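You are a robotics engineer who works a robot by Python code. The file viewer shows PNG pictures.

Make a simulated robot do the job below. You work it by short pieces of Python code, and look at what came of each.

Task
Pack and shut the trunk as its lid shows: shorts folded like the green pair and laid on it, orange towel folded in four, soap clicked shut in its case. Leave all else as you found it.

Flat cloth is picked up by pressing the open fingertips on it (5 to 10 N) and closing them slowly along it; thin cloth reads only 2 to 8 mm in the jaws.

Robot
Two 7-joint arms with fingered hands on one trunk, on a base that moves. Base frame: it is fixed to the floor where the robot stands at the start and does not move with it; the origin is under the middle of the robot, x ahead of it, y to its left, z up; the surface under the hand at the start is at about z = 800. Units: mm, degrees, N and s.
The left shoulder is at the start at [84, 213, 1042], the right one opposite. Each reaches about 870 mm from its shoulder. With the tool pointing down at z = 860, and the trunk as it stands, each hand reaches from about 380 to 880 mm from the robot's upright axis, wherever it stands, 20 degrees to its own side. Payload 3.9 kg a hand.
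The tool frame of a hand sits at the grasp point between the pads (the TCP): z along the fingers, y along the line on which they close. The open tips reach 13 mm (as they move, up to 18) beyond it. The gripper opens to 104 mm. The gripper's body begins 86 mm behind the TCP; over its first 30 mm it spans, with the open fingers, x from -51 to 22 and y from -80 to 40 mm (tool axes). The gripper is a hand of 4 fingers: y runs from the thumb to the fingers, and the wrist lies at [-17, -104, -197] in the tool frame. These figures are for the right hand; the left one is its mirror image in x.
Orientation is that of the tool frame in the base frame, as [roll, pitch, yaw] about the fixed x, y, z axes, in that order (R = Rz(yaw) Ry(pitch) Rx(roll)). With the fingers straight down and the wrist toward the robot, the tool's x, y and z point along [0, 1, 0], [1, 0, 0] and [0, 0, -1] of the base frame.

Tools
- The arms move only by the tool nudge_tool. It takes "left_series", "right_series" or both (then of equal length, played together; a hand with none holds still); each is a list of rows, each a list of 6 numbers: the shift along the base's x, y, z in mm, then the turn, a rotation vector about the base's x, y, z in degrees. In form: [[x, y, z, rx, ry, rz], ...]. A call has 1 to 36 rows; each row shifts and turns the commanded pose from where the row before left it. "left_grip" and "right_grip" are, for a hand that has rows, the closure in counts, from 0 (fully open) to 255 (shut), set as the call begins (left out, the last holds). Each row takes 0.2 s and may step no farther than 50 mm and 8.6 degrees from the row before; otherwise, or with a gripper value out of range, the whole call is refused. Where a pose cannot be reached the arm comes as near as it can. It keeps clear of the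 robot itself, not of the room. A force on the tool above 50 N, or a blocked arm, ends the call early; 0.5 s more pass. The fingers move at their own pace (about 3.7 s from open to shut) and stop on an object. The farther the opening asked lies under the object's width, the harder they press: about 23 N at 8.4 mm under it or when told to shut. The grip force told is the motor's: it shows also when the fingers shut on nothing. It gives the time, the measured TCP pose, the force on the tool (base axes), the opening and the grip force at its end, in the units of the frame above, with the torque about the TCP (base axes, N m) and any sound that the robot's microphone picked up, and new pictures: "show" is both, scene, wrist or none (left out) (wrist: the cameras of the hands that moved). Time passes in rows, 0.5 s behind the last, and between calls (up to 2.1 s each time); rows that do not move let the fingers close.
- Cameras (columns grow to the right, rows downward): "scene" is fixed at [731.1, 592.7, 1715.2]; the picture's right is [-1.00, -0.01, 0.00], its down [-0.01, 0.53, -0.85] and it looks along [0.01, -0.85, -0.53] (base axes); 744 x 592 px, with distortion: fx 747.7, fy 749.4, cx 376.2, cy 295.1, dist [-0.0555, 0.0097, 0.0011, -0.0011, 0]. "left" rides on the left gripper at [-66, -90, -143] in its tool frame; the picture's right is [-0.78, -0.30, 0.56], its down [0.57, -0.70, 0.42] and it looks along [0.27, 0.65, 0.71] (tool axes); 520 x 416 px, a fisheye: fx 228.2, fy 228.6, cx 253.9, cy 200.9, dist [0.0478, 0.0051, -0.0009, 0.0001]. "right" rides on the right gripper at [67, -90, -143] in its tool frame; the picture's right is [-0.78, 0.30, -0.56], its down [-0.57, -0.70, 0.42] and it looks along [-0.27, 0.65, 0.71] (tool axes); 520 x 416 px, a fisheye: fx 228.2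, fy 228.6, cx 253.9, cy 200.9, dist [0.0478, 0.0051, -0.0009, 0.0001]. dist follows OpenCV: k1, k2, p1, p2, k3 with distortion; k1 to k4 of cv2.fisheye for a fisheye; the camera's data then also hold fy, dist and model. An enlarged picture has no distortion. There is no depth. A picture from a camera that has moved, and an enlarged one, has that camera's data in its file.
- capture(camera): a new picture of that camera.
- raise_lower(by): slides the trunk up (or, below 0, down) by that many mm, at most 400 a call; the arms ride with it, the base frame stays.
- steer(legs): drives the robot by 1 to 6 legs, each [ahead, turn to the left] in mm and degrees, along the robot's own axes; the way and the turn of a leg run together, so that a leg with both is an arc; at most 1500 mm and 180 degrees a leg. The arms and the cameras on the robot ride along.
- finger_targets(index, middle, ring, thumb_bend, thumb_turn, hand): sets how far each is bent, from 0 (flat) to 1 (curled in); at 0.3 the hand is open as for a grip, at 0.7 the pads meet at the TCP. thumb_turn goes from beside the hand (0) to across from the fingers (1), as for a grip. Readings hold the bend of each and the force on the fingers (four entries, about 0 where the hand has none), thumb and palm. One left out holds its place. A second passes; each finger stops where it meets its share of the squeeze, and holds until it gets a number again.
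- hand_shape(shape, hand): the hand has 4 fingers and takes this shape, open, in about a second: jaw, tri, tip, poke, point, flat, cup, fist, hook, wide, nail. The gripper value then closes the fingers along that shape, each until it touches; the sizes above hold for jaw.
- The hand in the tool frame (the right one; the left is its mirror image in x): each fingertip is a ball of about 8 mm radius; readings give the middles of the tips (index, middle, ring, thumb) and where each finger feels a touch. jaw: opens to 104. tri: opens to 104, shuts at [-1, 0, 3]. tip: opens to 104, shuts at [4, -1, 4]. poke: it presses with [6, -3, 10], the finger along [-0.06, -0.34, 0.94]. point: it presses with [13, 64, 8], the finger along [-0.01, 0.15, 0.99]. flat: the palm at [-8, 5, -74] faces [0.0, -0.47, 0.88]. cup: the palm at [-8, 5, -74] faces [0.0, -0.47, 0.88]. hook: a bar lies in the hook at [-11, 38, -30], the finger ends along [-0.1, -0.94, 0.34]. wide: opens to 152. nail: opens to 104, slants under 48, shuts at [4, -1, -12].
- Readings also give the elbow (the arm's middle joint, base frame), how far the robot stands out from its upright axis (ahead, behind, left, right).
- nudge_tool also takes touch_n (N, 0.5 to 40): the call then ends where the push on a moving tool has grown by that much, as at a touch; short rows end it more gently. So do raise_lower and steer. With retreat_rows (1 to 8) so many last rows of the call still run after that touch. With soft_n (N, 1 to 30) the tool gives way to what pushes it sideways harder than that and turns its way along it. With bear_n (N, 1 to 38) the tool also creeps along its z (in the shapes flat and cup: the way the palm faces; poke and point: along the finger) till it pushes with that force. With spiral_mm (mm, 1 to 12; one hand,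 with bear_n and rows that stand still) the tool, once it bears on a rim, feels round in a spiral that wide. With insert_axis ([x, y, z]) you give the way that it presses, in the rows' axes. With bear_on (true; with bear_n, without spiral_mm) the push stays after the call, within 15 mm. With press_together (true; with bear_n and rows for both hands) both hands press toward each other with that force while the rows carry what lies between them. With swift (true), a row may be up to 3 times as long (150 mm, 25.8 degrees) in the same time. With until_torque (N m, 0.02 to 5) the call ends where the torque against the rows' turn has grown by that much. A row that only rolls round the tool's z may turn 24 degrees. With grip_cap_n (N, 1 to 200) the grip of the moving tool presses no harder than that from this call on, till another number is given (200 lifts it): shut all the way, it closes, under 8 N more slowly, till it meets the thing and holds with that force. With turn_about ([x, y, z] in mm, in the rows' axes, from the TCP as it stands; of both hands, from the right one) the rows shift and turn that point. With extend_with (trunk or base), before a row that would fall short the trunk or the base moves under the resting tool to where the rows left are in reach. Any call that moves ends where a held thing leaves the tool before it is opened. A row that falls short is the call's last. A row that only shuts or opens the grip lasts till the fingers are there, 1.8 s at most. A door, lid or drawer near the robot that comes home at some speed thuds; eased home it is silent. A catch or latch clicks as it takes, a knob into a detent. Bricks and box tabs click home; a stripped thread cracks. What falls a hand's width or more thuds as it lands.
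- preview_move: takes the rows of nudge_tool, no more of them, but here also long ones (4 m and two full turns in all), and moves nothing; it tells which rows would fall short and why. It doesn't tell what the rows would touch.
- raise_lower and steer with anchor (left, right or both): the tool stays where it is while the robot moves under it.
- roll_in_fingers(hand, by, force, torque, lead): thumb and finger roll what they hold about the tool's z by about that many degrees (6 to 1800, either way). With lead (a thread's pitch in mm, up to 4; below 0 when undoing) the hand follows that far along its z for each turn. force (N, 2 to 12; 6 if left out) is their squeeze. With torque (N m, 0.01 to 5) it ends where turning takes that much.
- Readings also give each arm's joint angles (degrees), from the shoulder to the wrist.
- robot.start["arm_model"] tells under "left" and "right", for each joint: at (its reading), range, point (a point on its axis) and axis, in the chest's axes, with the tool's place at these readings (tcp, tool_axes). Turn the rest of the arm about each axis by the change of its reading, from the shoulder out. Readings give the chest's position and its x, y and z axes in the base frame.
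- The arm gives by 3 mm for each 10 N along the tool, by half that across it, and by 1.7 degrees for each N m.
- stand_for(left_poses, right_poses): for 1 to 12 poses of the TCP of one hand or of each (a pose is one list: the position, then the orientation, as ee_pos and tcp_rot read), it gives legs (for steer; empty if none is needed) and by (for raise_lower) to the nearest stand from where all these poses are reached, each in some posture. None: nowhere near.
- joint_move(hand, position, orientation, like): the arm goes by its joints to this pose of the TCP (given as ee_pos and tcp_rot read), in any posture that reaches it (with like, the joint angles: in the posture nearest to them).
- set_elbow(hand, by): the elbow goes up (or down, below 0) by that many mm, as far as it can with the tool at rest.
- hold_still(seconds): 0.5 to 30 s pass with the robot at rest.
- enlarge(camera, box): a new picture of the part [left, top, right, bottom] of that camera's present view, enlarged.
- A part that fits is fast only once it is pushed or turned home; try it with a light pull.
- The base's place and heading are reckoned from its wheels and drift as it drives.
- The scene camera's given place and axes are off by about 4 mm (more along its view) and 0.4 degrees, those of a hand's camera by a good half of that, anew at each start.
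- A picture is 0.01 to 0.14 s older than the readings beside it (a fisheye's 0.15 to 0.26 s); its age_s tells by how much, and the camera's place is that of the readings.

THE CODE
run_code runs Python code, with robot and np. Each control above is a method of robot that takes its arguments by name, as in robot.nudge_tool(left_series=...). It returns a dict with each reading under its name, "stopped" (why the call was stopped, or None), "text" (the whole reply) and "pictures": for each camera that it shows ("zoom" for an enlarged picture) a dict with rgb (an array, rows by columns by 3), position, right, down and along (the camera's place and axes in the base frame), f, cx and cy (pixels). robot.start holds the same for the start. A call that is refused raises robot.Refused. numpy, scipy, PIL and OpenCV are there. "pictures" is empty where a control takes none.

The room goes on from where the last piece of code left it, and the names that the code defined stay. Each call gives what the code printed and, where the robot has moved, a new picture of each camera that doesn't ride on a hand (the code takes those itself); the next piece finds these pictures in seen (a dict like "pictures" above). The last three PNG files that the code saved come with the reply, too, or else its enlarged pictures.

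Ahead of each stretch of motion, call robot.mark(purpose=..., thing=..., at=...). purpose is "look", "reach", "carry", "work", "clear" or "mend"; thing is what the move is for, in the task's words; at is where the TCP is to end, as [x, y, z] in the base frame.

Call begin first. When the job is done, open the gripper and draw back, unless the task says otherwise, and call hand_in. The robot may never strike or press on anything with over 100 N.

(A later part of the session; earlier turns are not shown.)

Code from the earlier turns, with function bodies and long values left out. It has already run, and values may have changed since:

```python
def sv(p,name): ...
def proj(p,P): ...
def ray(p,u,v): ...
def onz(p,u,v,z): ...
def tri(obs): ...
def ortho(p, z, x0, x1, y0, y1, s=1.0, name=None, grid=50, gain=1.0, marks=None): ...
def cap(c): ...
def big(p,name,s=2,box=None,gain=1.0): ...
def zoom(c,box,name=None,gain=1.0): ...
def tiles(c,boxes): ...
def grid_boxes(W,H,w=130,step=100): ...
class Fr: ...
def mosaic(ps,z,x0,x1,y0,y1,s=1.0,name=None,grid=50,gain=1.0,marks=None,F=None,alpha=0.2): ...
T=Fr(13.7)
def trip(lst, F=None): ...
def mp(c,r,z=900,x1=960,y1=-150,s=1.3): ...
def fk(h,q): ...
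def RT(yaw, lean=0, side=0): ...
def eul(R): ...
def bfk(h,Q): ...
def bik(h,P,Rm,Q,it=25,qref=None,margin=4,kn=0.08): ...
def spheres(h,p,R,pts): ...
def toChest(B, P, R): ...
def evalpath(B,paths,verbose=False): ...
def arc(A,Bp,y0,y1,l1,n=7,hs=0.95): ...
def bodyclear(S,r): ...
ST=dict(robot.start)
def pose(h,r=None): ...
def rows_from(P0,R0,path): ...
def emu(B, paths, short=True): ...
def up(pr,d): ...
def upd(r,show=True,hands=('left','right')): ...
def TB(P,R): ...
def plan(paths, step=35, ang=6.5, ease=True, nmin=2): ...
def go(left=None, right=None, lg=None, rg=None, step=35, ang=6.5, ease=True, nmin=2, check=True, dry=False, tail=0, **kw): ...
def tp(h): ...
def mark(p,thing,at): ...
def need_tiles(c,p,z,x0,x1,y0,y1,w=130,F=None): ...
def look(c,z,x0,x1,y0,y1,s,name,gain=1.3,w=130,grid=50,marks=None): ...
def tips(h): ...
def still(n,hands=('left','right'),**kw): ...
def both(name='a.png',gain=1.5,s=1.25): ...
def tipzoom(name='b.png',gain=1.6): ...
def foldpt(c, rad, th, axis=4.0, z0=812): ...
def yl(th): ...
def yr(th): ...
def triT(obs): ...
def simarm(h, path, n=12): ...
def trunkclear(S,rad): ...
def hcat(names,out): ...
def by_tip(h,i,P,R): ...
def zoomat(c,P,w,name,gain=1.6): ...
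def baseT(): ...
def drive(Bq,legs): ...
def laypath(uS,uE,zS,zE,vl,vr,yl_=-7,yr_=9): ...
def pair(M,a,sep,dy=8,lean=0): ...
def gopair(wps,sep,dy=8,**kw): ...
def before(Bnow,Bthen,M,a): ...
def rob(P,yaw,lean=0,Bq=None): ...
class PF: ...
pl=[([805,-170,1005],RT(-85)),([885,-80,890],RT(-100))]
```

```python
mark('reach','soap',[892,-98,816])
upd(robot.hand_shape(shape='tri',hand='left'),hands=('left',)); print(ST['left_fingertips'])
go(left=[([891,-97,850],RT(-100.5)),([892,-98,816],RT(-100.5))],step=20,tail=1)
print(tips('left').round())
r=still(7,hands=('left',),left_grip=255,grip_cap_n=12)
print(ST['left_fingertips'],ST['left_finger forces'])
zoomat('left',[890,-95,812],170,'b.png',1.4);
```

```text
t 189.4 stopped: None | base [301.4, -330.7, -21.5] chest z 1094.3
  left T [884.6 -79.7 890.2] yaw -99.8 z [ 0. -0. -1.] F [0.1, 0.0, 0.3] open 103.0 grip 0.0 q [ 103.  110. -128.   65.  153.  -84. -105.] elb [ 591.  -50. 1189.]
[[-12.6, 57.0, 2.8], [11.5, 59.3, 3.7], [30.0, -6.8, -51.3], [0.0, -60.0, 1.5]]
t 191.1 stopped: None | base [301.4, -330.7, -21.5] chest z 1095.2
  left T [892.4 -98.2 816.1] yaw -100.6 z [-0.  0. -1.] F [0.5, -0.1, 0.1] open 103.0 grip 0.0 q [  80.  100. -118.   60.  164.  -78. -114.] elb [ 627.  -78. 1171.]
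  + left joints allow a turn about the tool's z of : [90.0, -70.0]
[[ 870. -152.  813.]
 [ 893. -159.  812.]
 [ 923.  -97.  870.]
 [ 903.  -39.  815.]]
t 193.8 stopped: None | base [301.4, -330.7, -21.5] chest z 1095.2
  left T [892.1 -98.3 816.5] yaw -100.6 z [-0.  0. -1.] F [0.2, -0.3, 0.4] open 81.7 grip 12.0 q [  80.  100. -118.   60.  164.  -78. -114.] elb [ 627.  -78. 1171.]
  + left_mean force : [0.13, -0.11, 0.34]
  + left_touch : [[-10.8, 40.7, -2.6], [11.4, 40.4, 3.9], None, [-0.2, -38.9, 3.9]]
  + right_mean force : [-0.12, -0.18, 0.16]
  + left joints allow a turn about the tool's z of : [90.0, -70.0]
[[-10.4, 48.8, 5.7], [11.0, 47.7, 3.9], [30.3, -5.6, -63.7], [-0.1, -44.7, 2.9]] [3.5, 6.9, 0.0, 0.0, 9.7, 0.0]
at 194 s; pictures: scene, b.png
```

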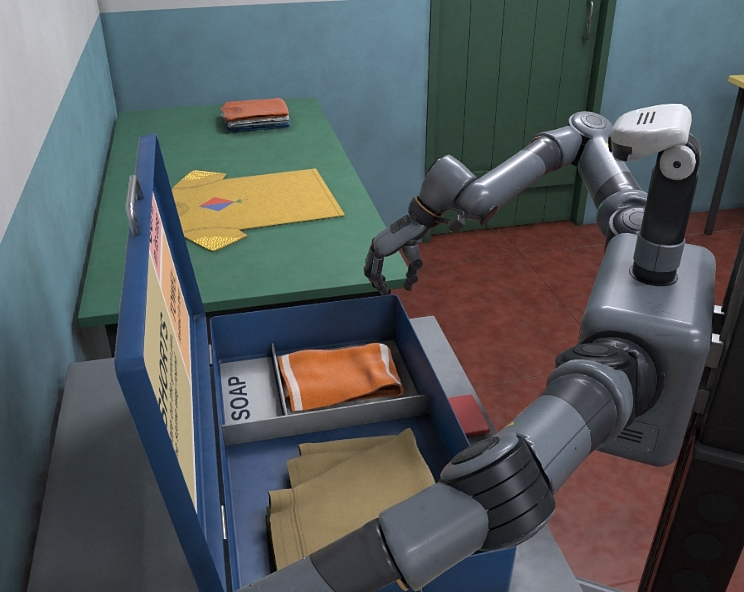

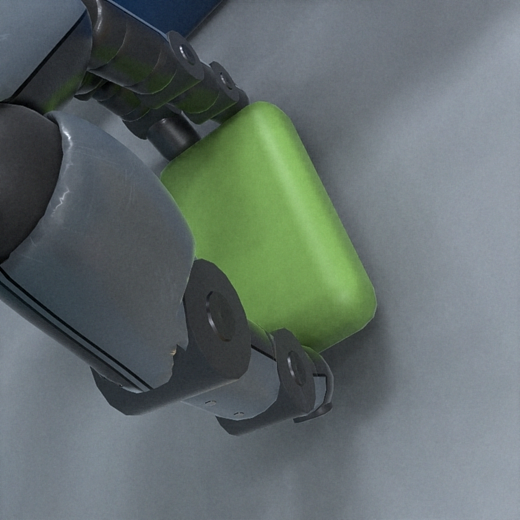

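```python
case=[([468,-415,970],RT(-89)),([468,-415,845],RT(-89)),([468,-572,870],RT(-89)),([468,-572,811],RT(-89)),([468,-415,820],RT(-89))]
for leg in ([-250,15],[-230,20],[-260,28],[-220,35],[-280,10]):
    B2=drive(baseT(),[leg])
    rr=[([430,-760,970],RT(60))]*5
    E,C,CB=evalpath(np.array([B2],float),{'left':case,'right':rr}); print(leg,B2.round(),E.round(),C.round(),CB.round(),emu(B2,{'left':[([800,-100,970],RT(-95),baseT())]+case,'right':rr+rr[:1]})[:250])
```

```text
[-250, 15] [  -6. -277.  -20. 1095.] [0.] [115.] [153.] every row is in reach
[-230, 20] [   7. -295.  -15. 1095.] [0.] [115.] [146.] every row is in reach
[-260, 28] [ -25. -300.   -7. 1095.] [0.] [115.] [122.] every row is in reach
[-220, 35] [   8. -327.   -0. 1095.] [0.] [115.] [115.] every row is in reach
[-280, 10] [ -27. -252.  -25. 1095.] [0.] [115.] [159.] every row is in reach
at 194 s; pictures: scene
```

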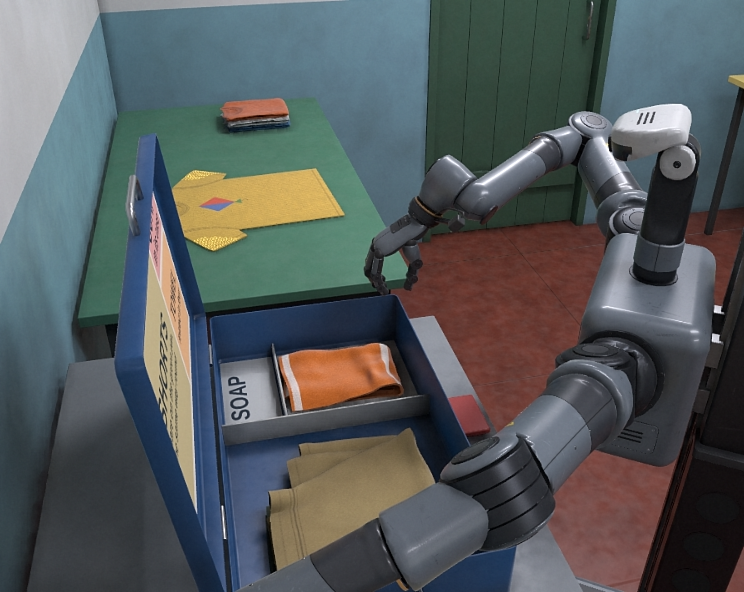

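```python
mark('carry','soap',[468,-415,885])
go(left=([885,-92,925],RT(-100)),step=22)
upd(robot.steer(legs=[[-215,20]]))
P,R=tp('left')
pl=[([490,-60,940],RT(-84)),([450,-300,935],RT(-88)),([458,-412,890],RT(-89))]
pr=[([480,-620,990],RT(35)),([430,-730,960],RT(60)),([400,-770,900],RT(75))]
for o in simarm('left',pl): print(trunkclear(o[2],o[3]),o[0],o[1])
for o in simarm('right',pr): print(trunkclear(o[2],o[3]),o[0],o[1])
go(left=pl,right=pr,step=36,tail=3)
both('b.png',1.4)
PL=look('left',832,400,540,-650,-340,4,'a.png',gain=1.4,w=90,grid=10)
```

```text
t 195.7 stopped: None | base [301.4, -330.7, -21.5] chest z 1095.2
  left T [885.3 -92.2 924.8] yaw -100.1 z [ 0.  0. -1.] F [0.2, 0.3, -1.0] open 81.5 grip 11.6 q [  90.  113. -108.   69.  148.  -87.  -99.] elb [ 579.  -42. 1192.]
  + left_touch : [[-10.5, 41.1, -3.2], [10.4, 40.9, 4.4], None, [0.1, -39.2, 3.9]]
  + left joints allow a turn about the tool's z of : [90.0, -90.0]
t 197.9 stopped: None | base [95.3, -287.4, -1.1] chest z 1095.2
  left T [542.7 216.5 924.2] yaw -79.4 z [-0.  0. -1.] F [0.1, -0.1, -1.0] open 82.5 grip 11.7 q [  90.  113. -107.   69.  148.  -87.  -99.] elb [ 239.  156. 1192.]
  right T [ 474.6 -521.9  988.9] yaw 15.7 z [-0.05 -0.02 -1.  ] F [0.1, -0.3, 0.1] open 28.9 grip 0.1 q [ 90.  84. -76. 138.  80. -59.  50.] elb [ 128. -803. 1197.]
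  + left_touch : [[-10.5, 41.2, -3.1], [11.1, 41.2, 3.8], None, [-0.1, -39.1, 2.6]]
(np.float64(119.0), np.float64(391.0)) [ 97. 127. -97. 129. 135. -63. -59.] 0.0
(np.float64(47.0), np.float64(403.0)) [ 120.   93. -114.  143.  116.  -36.  -16.] 3.0
(np.float64(15.0), np.float64(392.0)) [ 119.   64. -119.  133.   97.  -19.    9.] 0.0
(np.float64(84.0), np.float64(383.0)) [ 85.  96. -74. 127. 108. -50.  -1.] 0.0
(np.float64(78.0), np.float64(429.0)) [ 78. 101. -73. 110. 136. -65. -56.] 0.0
(np.float64(71.0), np.float64(452.0)) [ 72.  99. -76. 102. 140. -72. -80.] 0.0
t 203.2 stopped: None | base [95.2, -287.4, -1.1] chest z 1097.9
  left T [ 457.8 -412.2  890. ] yaw -89.0 z [ 0.   -0.01 -1.  ] F [0.0, 0.4, -0.5] open 82.3 grip 12.1 q [ 55.  60. -54. 132.  76. -60.   6.] elb [ 408.   38. 1046.]
  right T [ 399.6 -769.7  900.8] yaw 75.0 z [ 0.  0. -1.] F [0.0, -0.1, 0.2] open 28.9 grip 0.1 q [ 71.  99. -75. 102. 140. -72. -80.] elb [  52. -818. 1179.]
  + left_mean force : [0.04, 0.21, -0.6]
  + left_touch : [[-10.5, 41.5, -2.9], [11.3, 40.4, 3.7], None, [0.1, -38.5, 3.2]]
  + right_mean force : [0.11, -0.2, 0.07]
  + left joints allow a turn about the tool's z of : [190.0, -140.0]
  + right joints allow a turn about the tool's z of : [210.0, -120.0]
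at 203 s; pictures: scene, b.png, a.png
```

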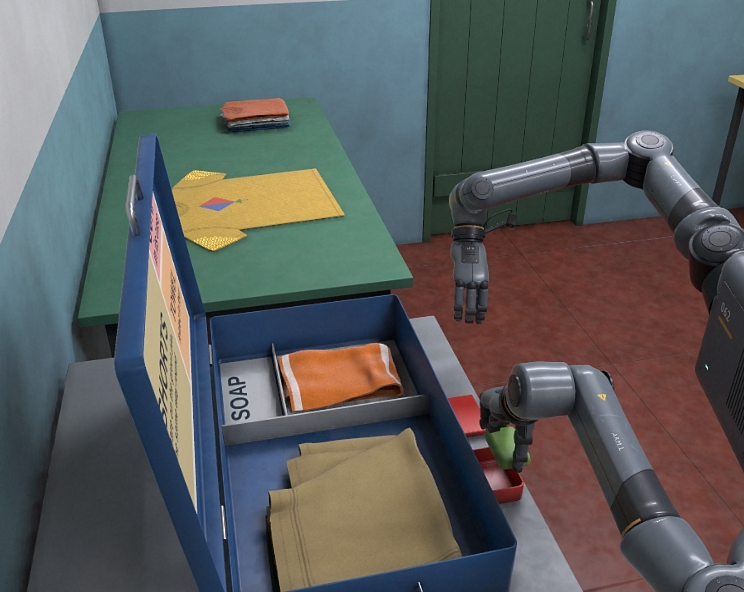

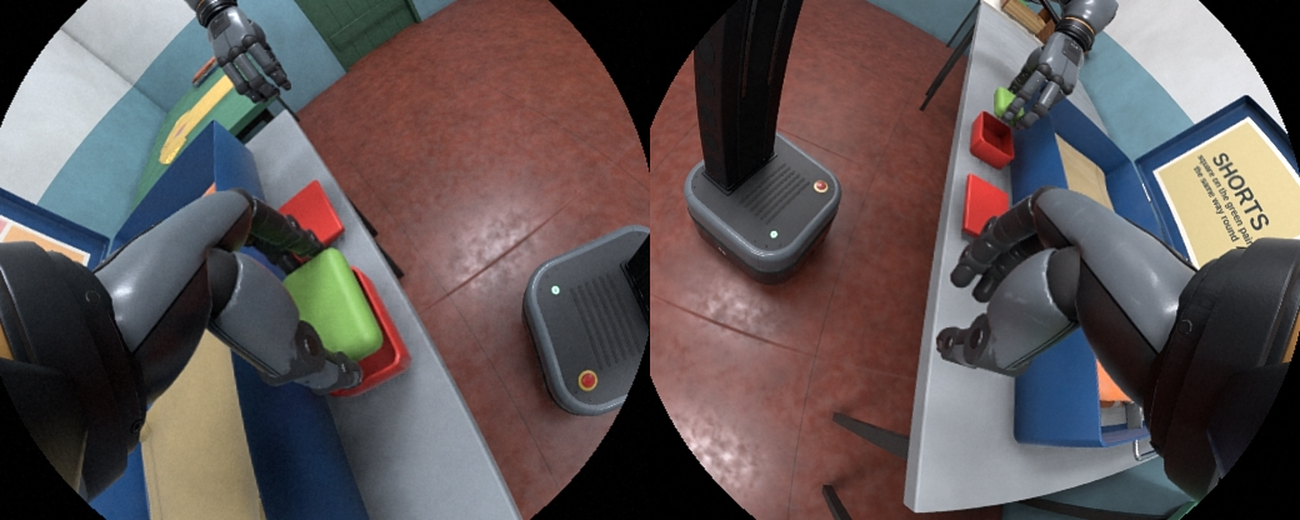

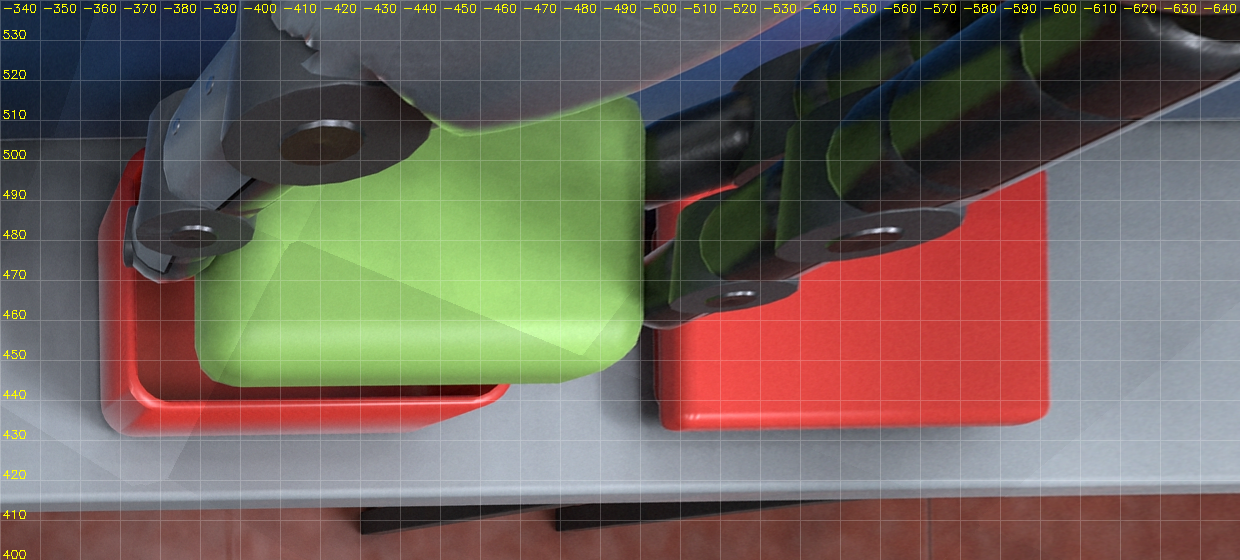

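```python
PR=look('right',832,400,540,-650,-340,4,'a.png',gain=1.4,w=70,grid=10)
mosaic(PL,884,400,540,-650,-340,4,'b.png',gain=1.4,grid=10,F=T,marks=tips('left'))
zr=zoomat('right',[470,-440,850],90,'c.png',1.5)
print(T.t(PL[-1]['position']),T.t(PR[-1]['position']))
```

```text
[ 389.42215458 -322.40266054 1032.7       ] [ 312.90309604 -839.38873741 1043.7       ]
at 203 s; pictures: a.png, b.png, c.png
```

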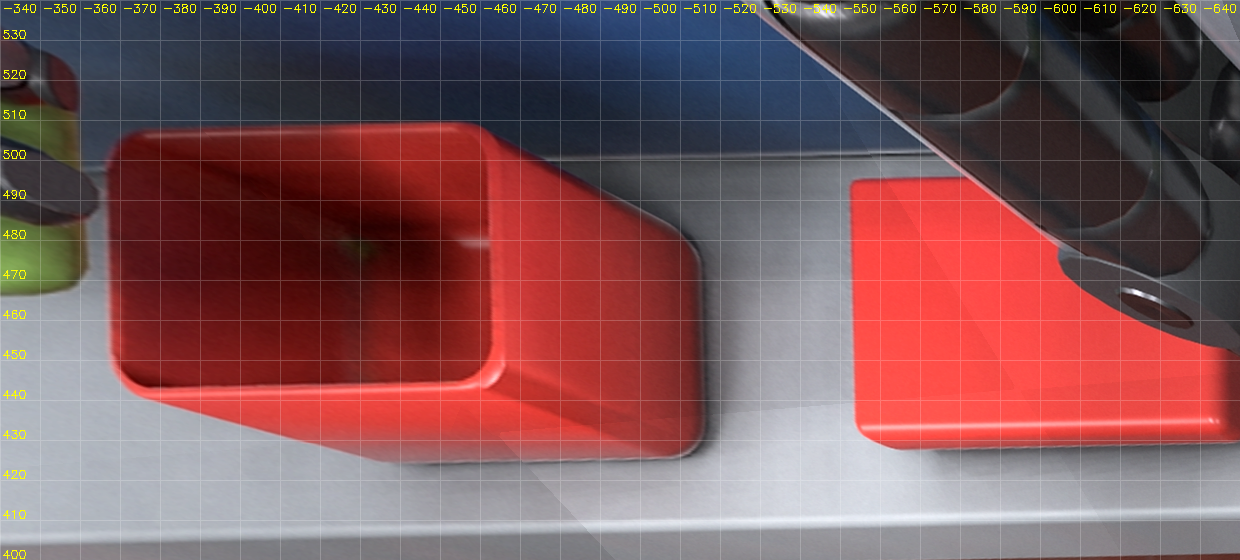

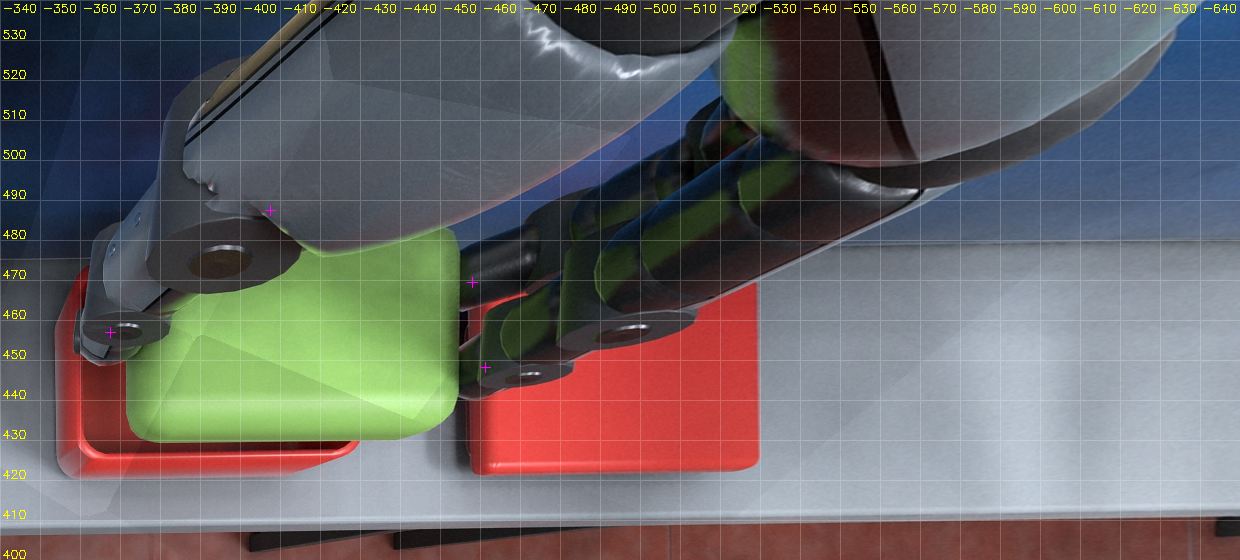

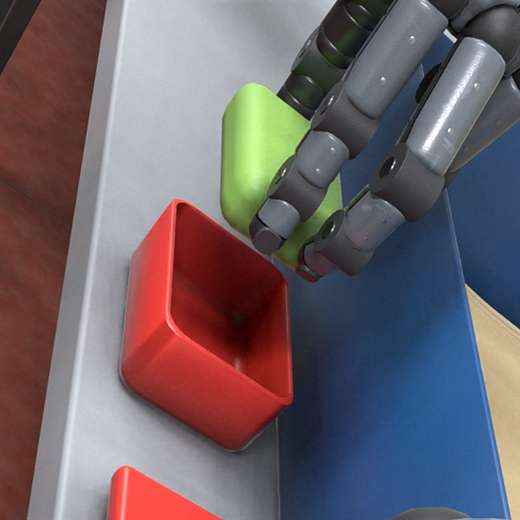

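```python
mark('carry','soap',[474,-418.3,845])
go(left=[([472,-418,866],RT(-88.8)),([474,-418.3,855],RT(-88.8))],step=12)
go(left=([474,-418.3,845],RT(-88.8)),step=4,ease=False,touch_n=3,tail=2)
zoomat('left',[470,-419,832],170,'t1.png',1.4); zoomat('right',[470,-425,835],70,'t2.png',1.5); hcat(['t1.png','t2.png'],'c.png')
```

```text
t 204.7 stopped: None | base [95.2, -287.4, -1.1] chest z 1098.0
  left T [ 473.7 -418.6  855.4] yaw -89.0 z [ 0.  0. -1.] F [0.4, 0.2, -0.3] open 82.3 grip 12.4 q [ 53.  57. -58. 127.  73. -58.   3.] elb [ 408.   28. 1030.]
  + left_touch : [[-11.2, 40.8, -3.2], [11.2, 41.0, 4.0], None, [0.4, -38.8, 3.0]]
  + left joints allow a turn about the tool's z of : [190.0, -140.0]
t 206.1 stopped: stopped in row 4 (left hand): the force on the tool changed by as much as was asked; the commanded pose now lies on the row's line, as far along as the tool got | base [95.2, -287.4, -1.1] chest z 1097.9
  left T [ 474.8 -418.4  847. ] yaw -88.5 z [-0.01  0.   -1.  ] F [-0.2, 0.2, 0.2] open 82.3 grip 11.9 q [ 52.  57. -58. 127.  72. -57.   3.] elb [ 407.   28. 1026.]
  + left_touch : [[-11.4, 43.1, 1.5], [11.6, 41.1, 4.9], None, [-0.8, -39.8, 2.9]]
  + left joints allow a turn about the tool's z of : [190.0, -140.0]
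  + stopped in row 4 (left hand) : the force on the tool changed by as much as was asked; the commanded pose now lies on the row's line, as far along as the tool got
at 206 s; pictures: scene, c.png
```

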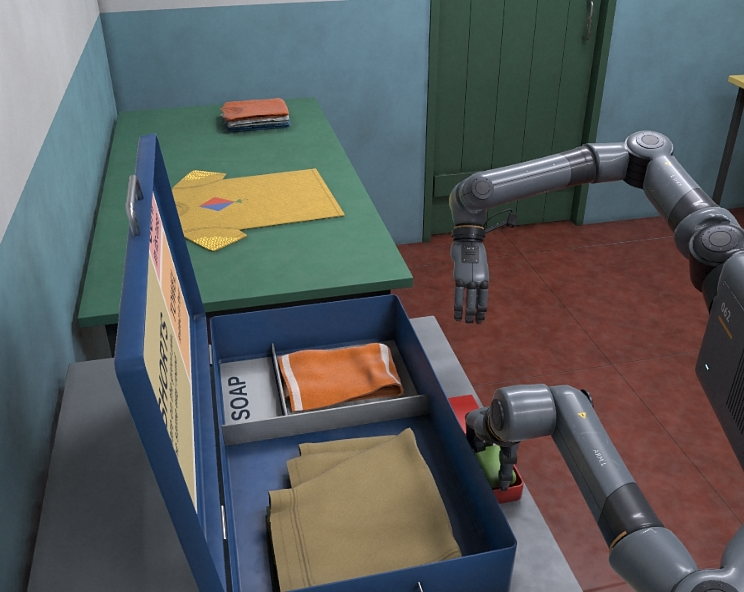

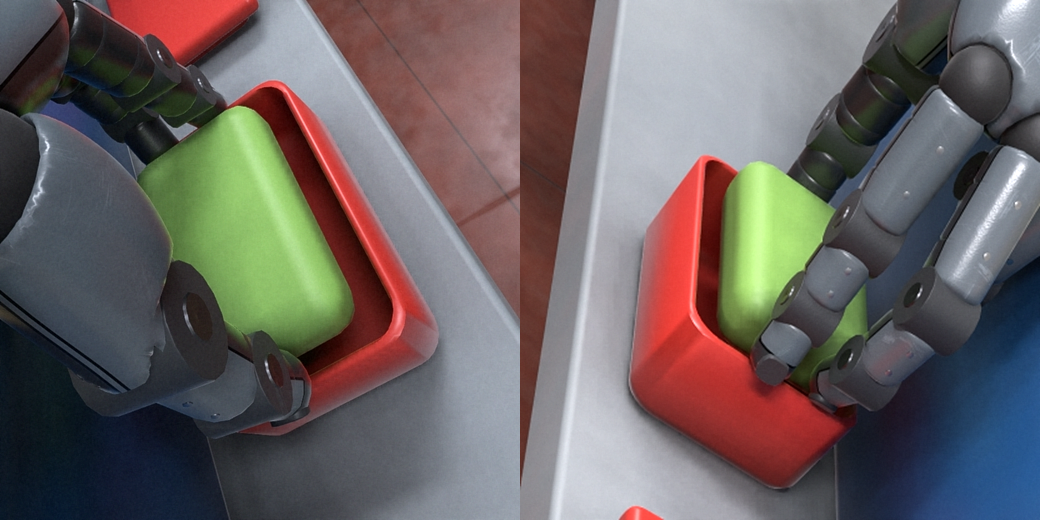

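```python
P,R=tp('left')
mark('clear','soap',P+[-4,0,40])
go(left=(P+[-0.5,0,1.2],R),lg=15,nmin=4,ease=False)
go(left=([468,-425,885],RT(-89)),step=15,tail=2)
zoomat('left',[470,-419,825],130,'t1.png',1.4); zoomat('right',[470,-425,830],70,'t2.png',1.5); hcat(['t1.png','t2.png'],'c.png')
PL=look('left',832,400,540,-650,-340,4,'a.png',gain=1.4,w=90,grid=10)
mosaic(PL,812,400,540,-650,-340,4,'b.png',gain=1.4,grid=10,F=T);
```

```text
t 208.1 stopped: None | base [95.2, -287.4, -1.1] chest z 1098.0
  left T [ 474.  -418.5  848.4] yaw -88.5 z [-0.01  0.01 -1.  ] F [-0.1, -0.2, 0.0] open 97.8 grip 0.1 q [ 52.  57. -58. 127.  72. -58.   4.] elb [ 408.   28. 1027.]
  + left joints allow a turn about the tool's z of : [190.0, -140.0]
t 209.6 stopped: None | base [95.2, -287.4, -1.1] chest z 1098.0
  left T [ 468.6 -424.4  884.8] yaw -89.0 z [ 0.   -0.01 -1.  ] F [0.1, 0.0, 0.1] open 97.8 grip 0.0 q [ 55.  57. -55. 129.  76. -60.   5.] elb [ 414.   25. 1040.]
  + left_mean force : [0.19, 0.03, 0.16]
  + right_mean force : [0.03, -0.08, 0.35]
  + left joints allow a turn about the tool's z of : [190.0, -140.0]
at 210 s; pictures: scene, c.png, a.png, b.png
```

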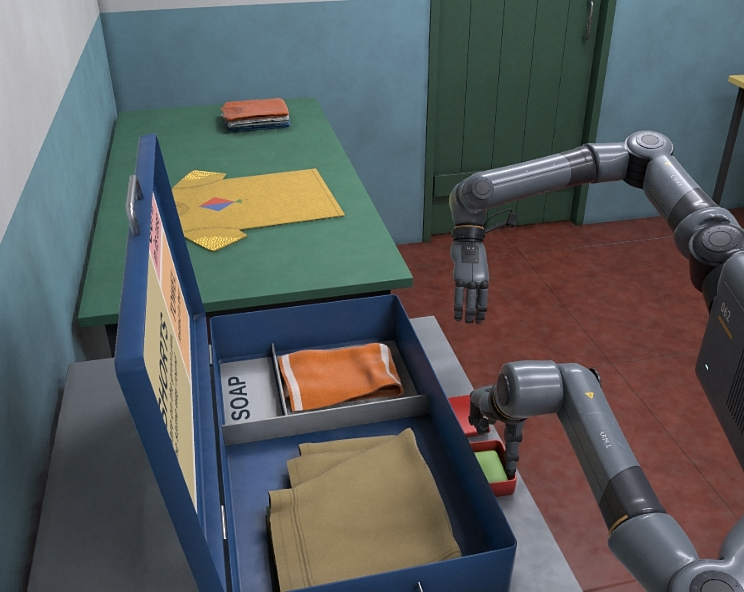

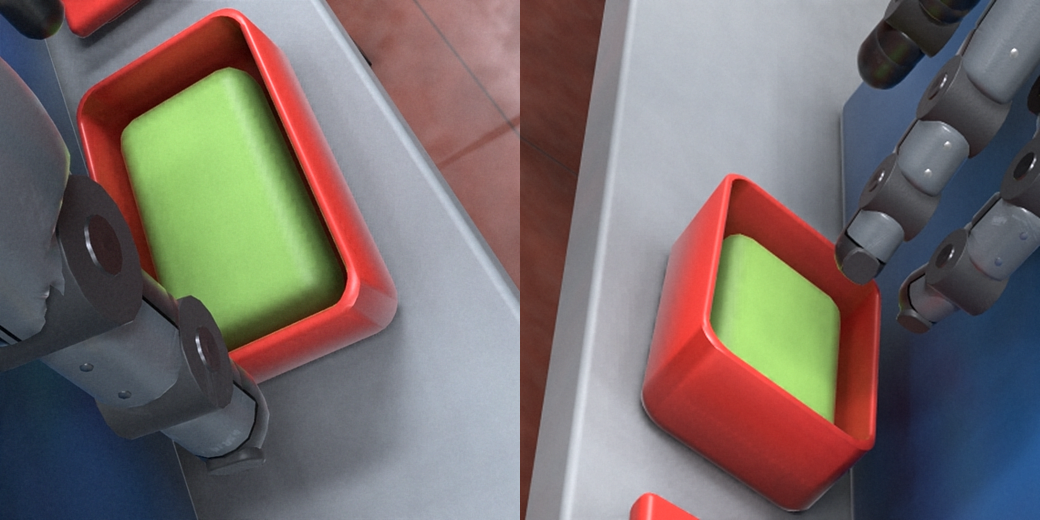

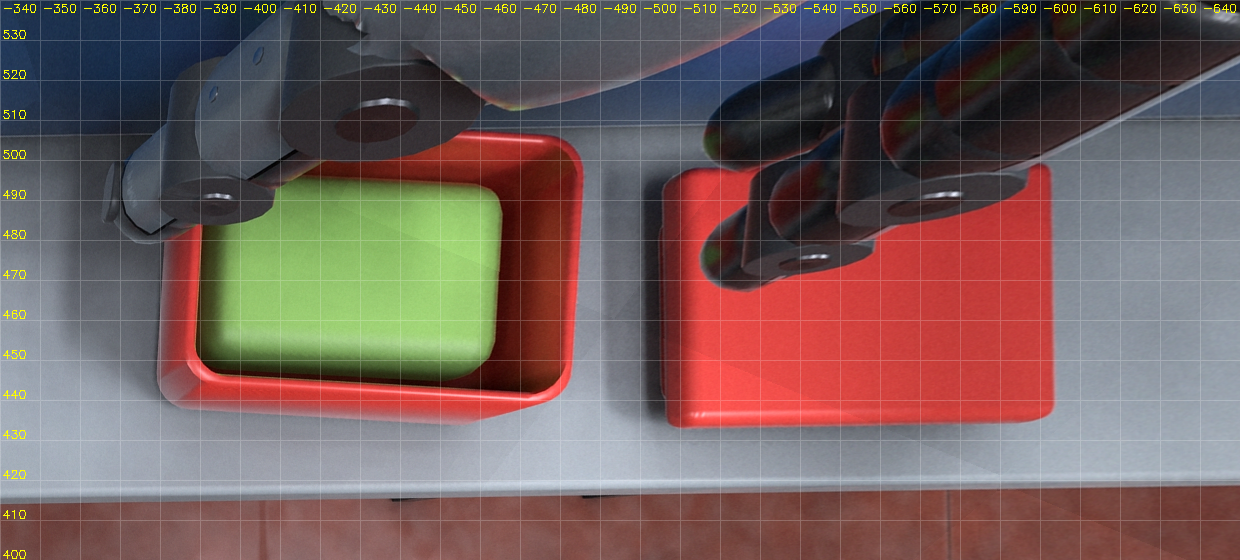

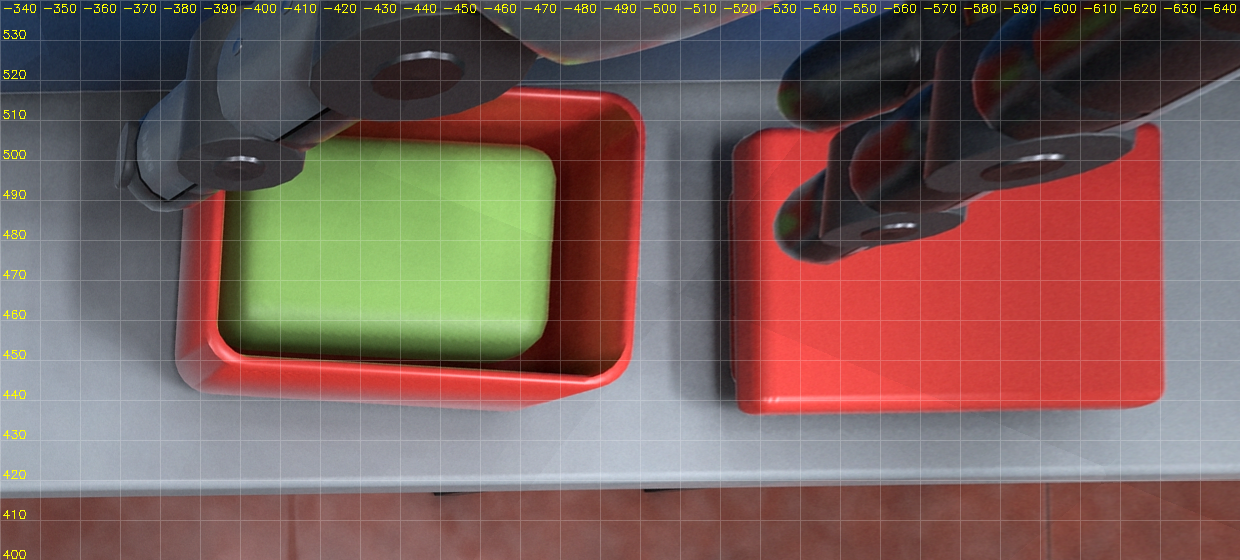

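```python
mark('reach','lid of the soap case',[466,-578,813])
upd(robot.hand_shape(shape='wide',hand='left'),hands=('left',))
go(left=[([465,-530,880],RT(-89)),([465,-578,850],RT(-89))],lg=55,step=22,tail=3)
print(ST['left_fingertips'],tips('left').round(1))
PL=look('left',812,410,540,-660,-380,4.4,'a.png',gain=1.4,w=90,grid=10,marks=tips('left'))
PR=look('right',812,410,540,-660,-380,4.4,'b.png',gain=1.4,w=70,grid=10,marks=tips('left'))
```

```text
t 210.5 stopped: None | base [95.2, -287.4, -1.1] chest z 1098.0
  left T [ 468.6 -424.6  884.6] yaw -89.0 z [ 0.   -0.01 -1.  ] F [0.2, 0.0, -0.1] open 149.3 grip 0.0 q [ 55.  57. -55. 129.  76. -60.   5.] elb [ 414.   25. 1040.]
t 213.3 stopped: None | base [95.2, -287.4, -1.1] chest z 1098.0
  left T [ 464.6 -578.9  850.1] yaw -89.1 z [-0.  0. -1.] F [0.2, -0.1, 0.5] open 116.5 grip 0.1 q [ 66.  28. -66. 103.  65. -59.  11.] elb [ 441. -125. 1015.]
  + left_mean force : [0.19, -0.1, 0.39]
  + right_mean force : [0.04, -0.09, 0.37]
  + left joints allow a turn about the tool's z of : [100.0, -160.0]
[[-14.0, 66.1, 0.0], [12.1, 68.2, 0.7], [36.1, 66.7, -3.7], [0.7, -67.4, -3.1]] [[ 451.7 -645.2  850. ]
 [ 477.8 -646.9  849.3]
 [ 501.8 -645.   853.7]
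 [ 464.3 -511.5  853.3]]
at 213 s; pictures: scene, a.png, b.png
```

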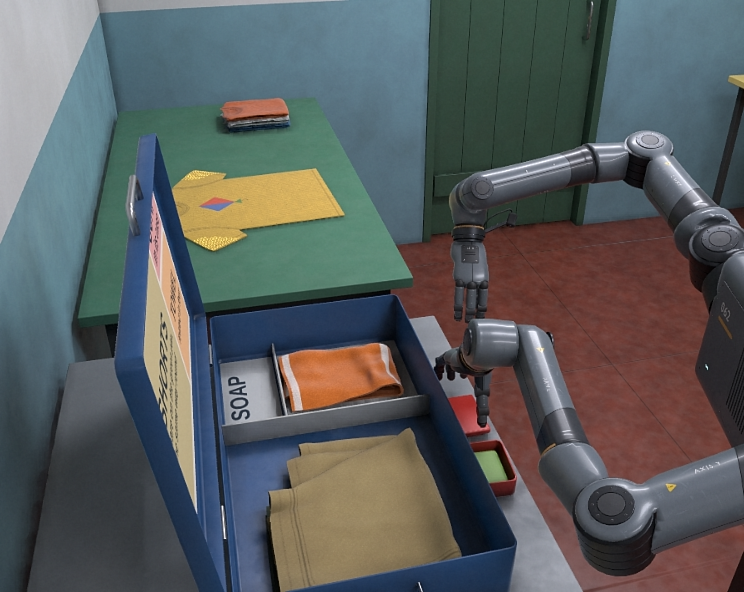

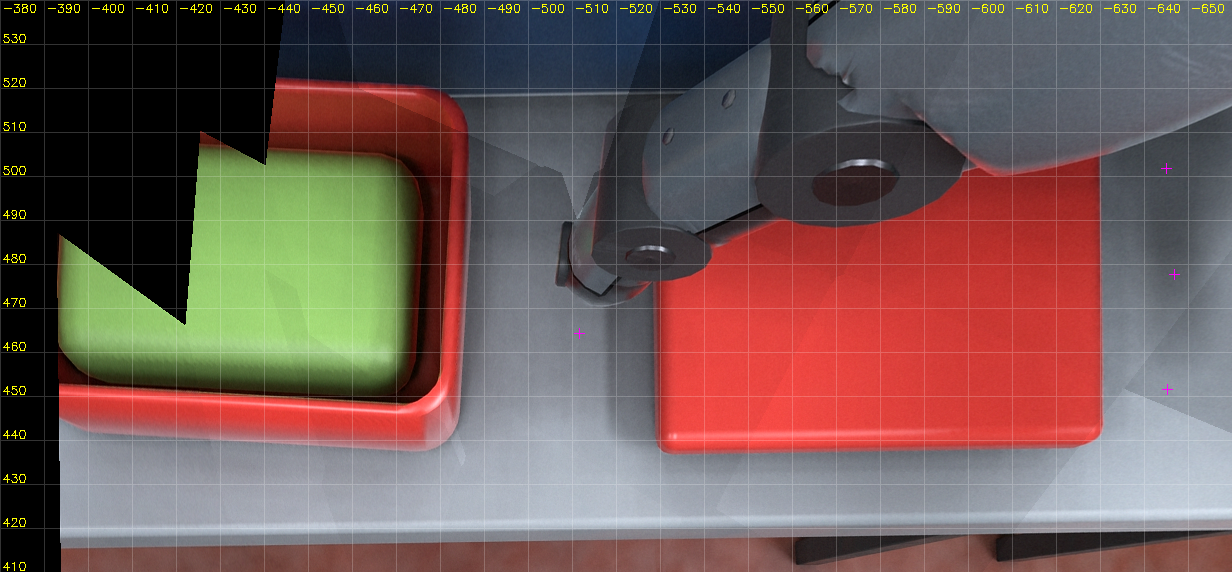

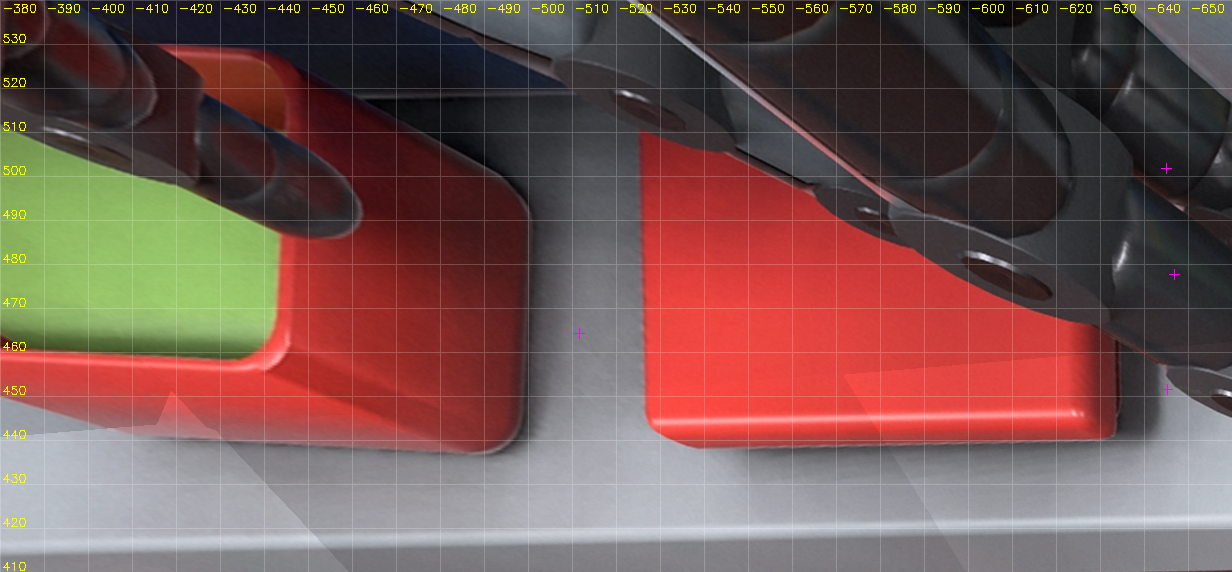

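```python
go(left=([466,-580,818],RT(-89.1)),step=12)
go(left=([466,-580,812],RT(-89.1)),step=4,ease=False,touch_n=3)
r=still(7,hands=('left',),left_grip=255,grip_cap_n=8)
print(ST['left_fingertips'],ST['left_finger forces'],tips('left').round(1))
zoomat('left',[473,-580,812],190,'t1.png',1.4); zoomat('right',[473,-580,812],90,'t2.png',1.5); hcat(['t1.png','t2.png'],'c.png')
```

```text
t 214.6 stopped: None | base [95.2, -287.4, -1.1] chest z 1098.1
  left T [ 465.8 -579.6  818.3] yaw -89.1 z [-0.  0. -1.] F [-0.1, -0.4, 0.3] open 116.5 grip 0.0 q [ 64.  27. -69. 101.  63. -56.  10.] elb [ 437. -125. 1005.]
  + left joints allow a turn about the tool's z of : [90.0, -160.0]
t 215.4 stopped: None | base [95.2, -287.4, -1.1] chest z 1098.1
  left T [ 466.  -580.2  811.8] yaw -89.1 z [-0. -0. -1.] F [0.2, -0.2, -0.1] open 116.5 grip 0.2 q [ 64.  27. -69. 100.  62. -55.  10.] elb [ 435. -126. 1002.]
  + left joints allow a turn about the tool's z of : [90.0, -110.0]
t 218.0 stopped: None | base [95.2, -287.4, -1.1] chest z 1098.1
  left T [ 465.7 -580.5  813. ] yaw -89.1 z [-0.  0. -1.] F [0.3, -0.7, 3.1] open 100.7 grip 8.1 q [ 64.  27. -69. 100.  63. -56.  10.] elb [ 436. -127. 1003.]
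  + left_mean force : [-0.15, -0.25, 1.55]
  + left_touch : [[-12.5, 47.7, -2.3], [10.8, 48.4, 4.4], [33.5, 48.5, 0.1], [0.4, -53.9, -3.5]]
  + right_mean force : [0.05, -0.09, 0.34]
  + left joints allow a turn about the tool's z of : [90.0, -110.0]
[[-12.4, 57.2, 3.1], [11.4, 55.0, 4.2], [34.2, 55.2, 0.4], [-0.1, -62.2, 1.6]] [5.5, 1.6, 1.3, 0.0, 7.5, 0.1] [[ 454.2 -637.9  809.8]
 [ 477.9 -635.3  808.7]
 [ 500.7 -635.2  812.4]
 [ 464.6 -518.3  811.5]]
at 218 s; pictures: scene, c.png
```

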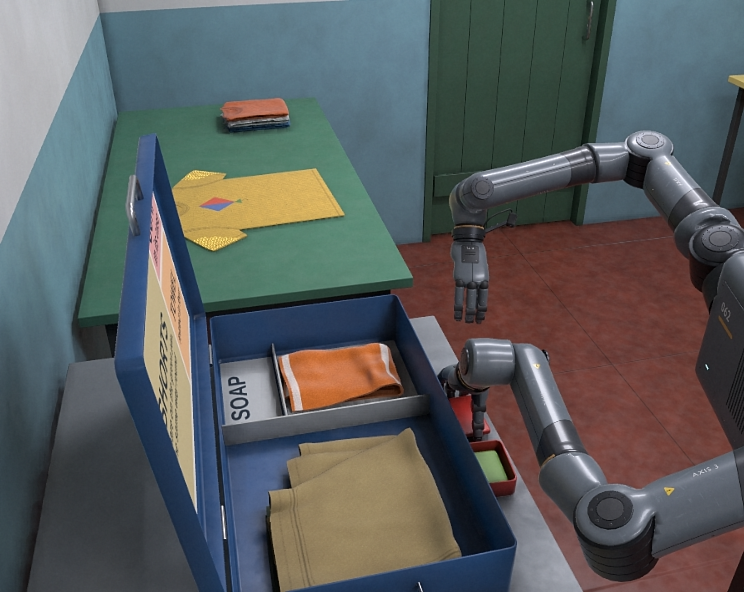

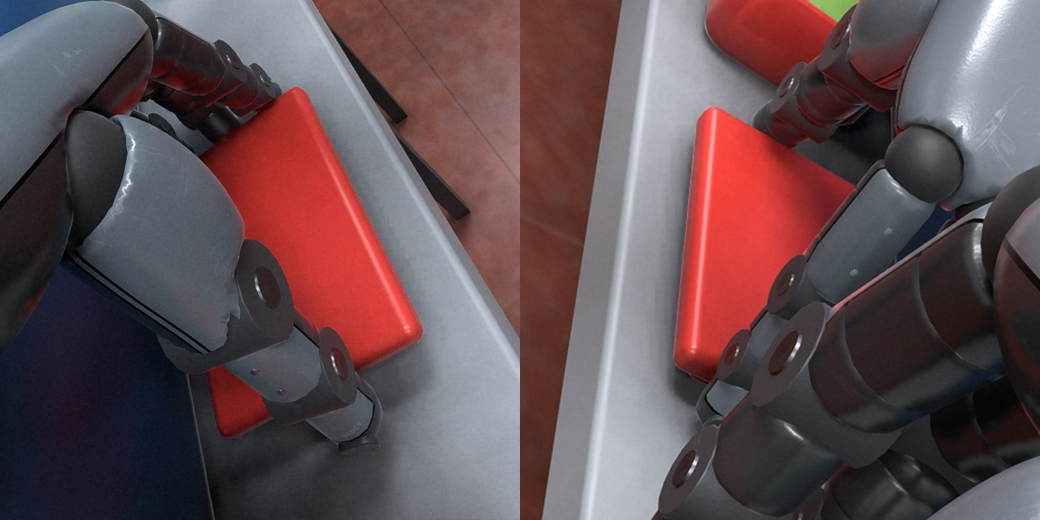

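```python
mark('carry','lid of the soap case',[467,-436,848])
go(left=[([465,-578,850],RT(-89.1)),([465,-520,868],RT(-90.5)),([466,-438,864],RT(-92.5))],step=18,tail=3)
print(ST['left_fingertips'],ST['left_finger forces'])
P,R=tp('left')
PL=look('left',832,420,530,-510,-370,5,'t1.png',gain=1.4,w=80,grid=10)
mosaic(PL,P[2]-1,420,530,-510,-370,5,'t2.png',gain=1.4,grid=10,F=T); hcat(['t1.png','t2.png'],'a.png')
PR=look('right',832,420,530,-510,-370,5,'t1.png',gain=1.4,w=60,grid=10)
mosaic(PR,P[2]-1,420,530,-510,-370,5,'t2.png',gain=1.4,grid=10,F=T); hcat(['t1.png','t2.png'],'b.png')
zoomat('left',[473,-436,850],170,'t1.png',1.4); zoomat('right',[473,-436,845],70,'t2.png',1.5); hcat(['t1.png','t2.png'],'c.png')
```

```text
t 221.1 stopped: None | base [95.2, -287.4, -1.1] chest z 1098.8
  left T [ 466.6 -437.6  862.9] yaw -92.2 z [ 0. -0. -1.] F [0.4, 0.0, 0.1] open 101.8 grip 8.2 q [ 56.  54. -58. 126.  75. -58.   2.] elb [ 418.   12. 1032.]
  + left_mean force : [0.24, 0.17, 0.17]
  + left_touch : [[-11.8, 48.6, -2.9], [11.3, 49.1, 4.6], [34.3, 48.8, 1.5], [0.8, -53.4, -1.6]]
  + right_mean force : [0.1, -0.21, 0.17]
  + left joints allow a turn about the tool's z of : [180.0, -150.0]
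[[-11.8, 58.5, 2.9], [11.2, 55.5, 4.4], [34.2, 55.2, 0.4], [0.1, -61.2, 0.6]] [2.4, 2.2, 2.1, 0.0, 6.5, 0.0]
at 221 s; pictures: scene, a.png, b.png, c.png
```

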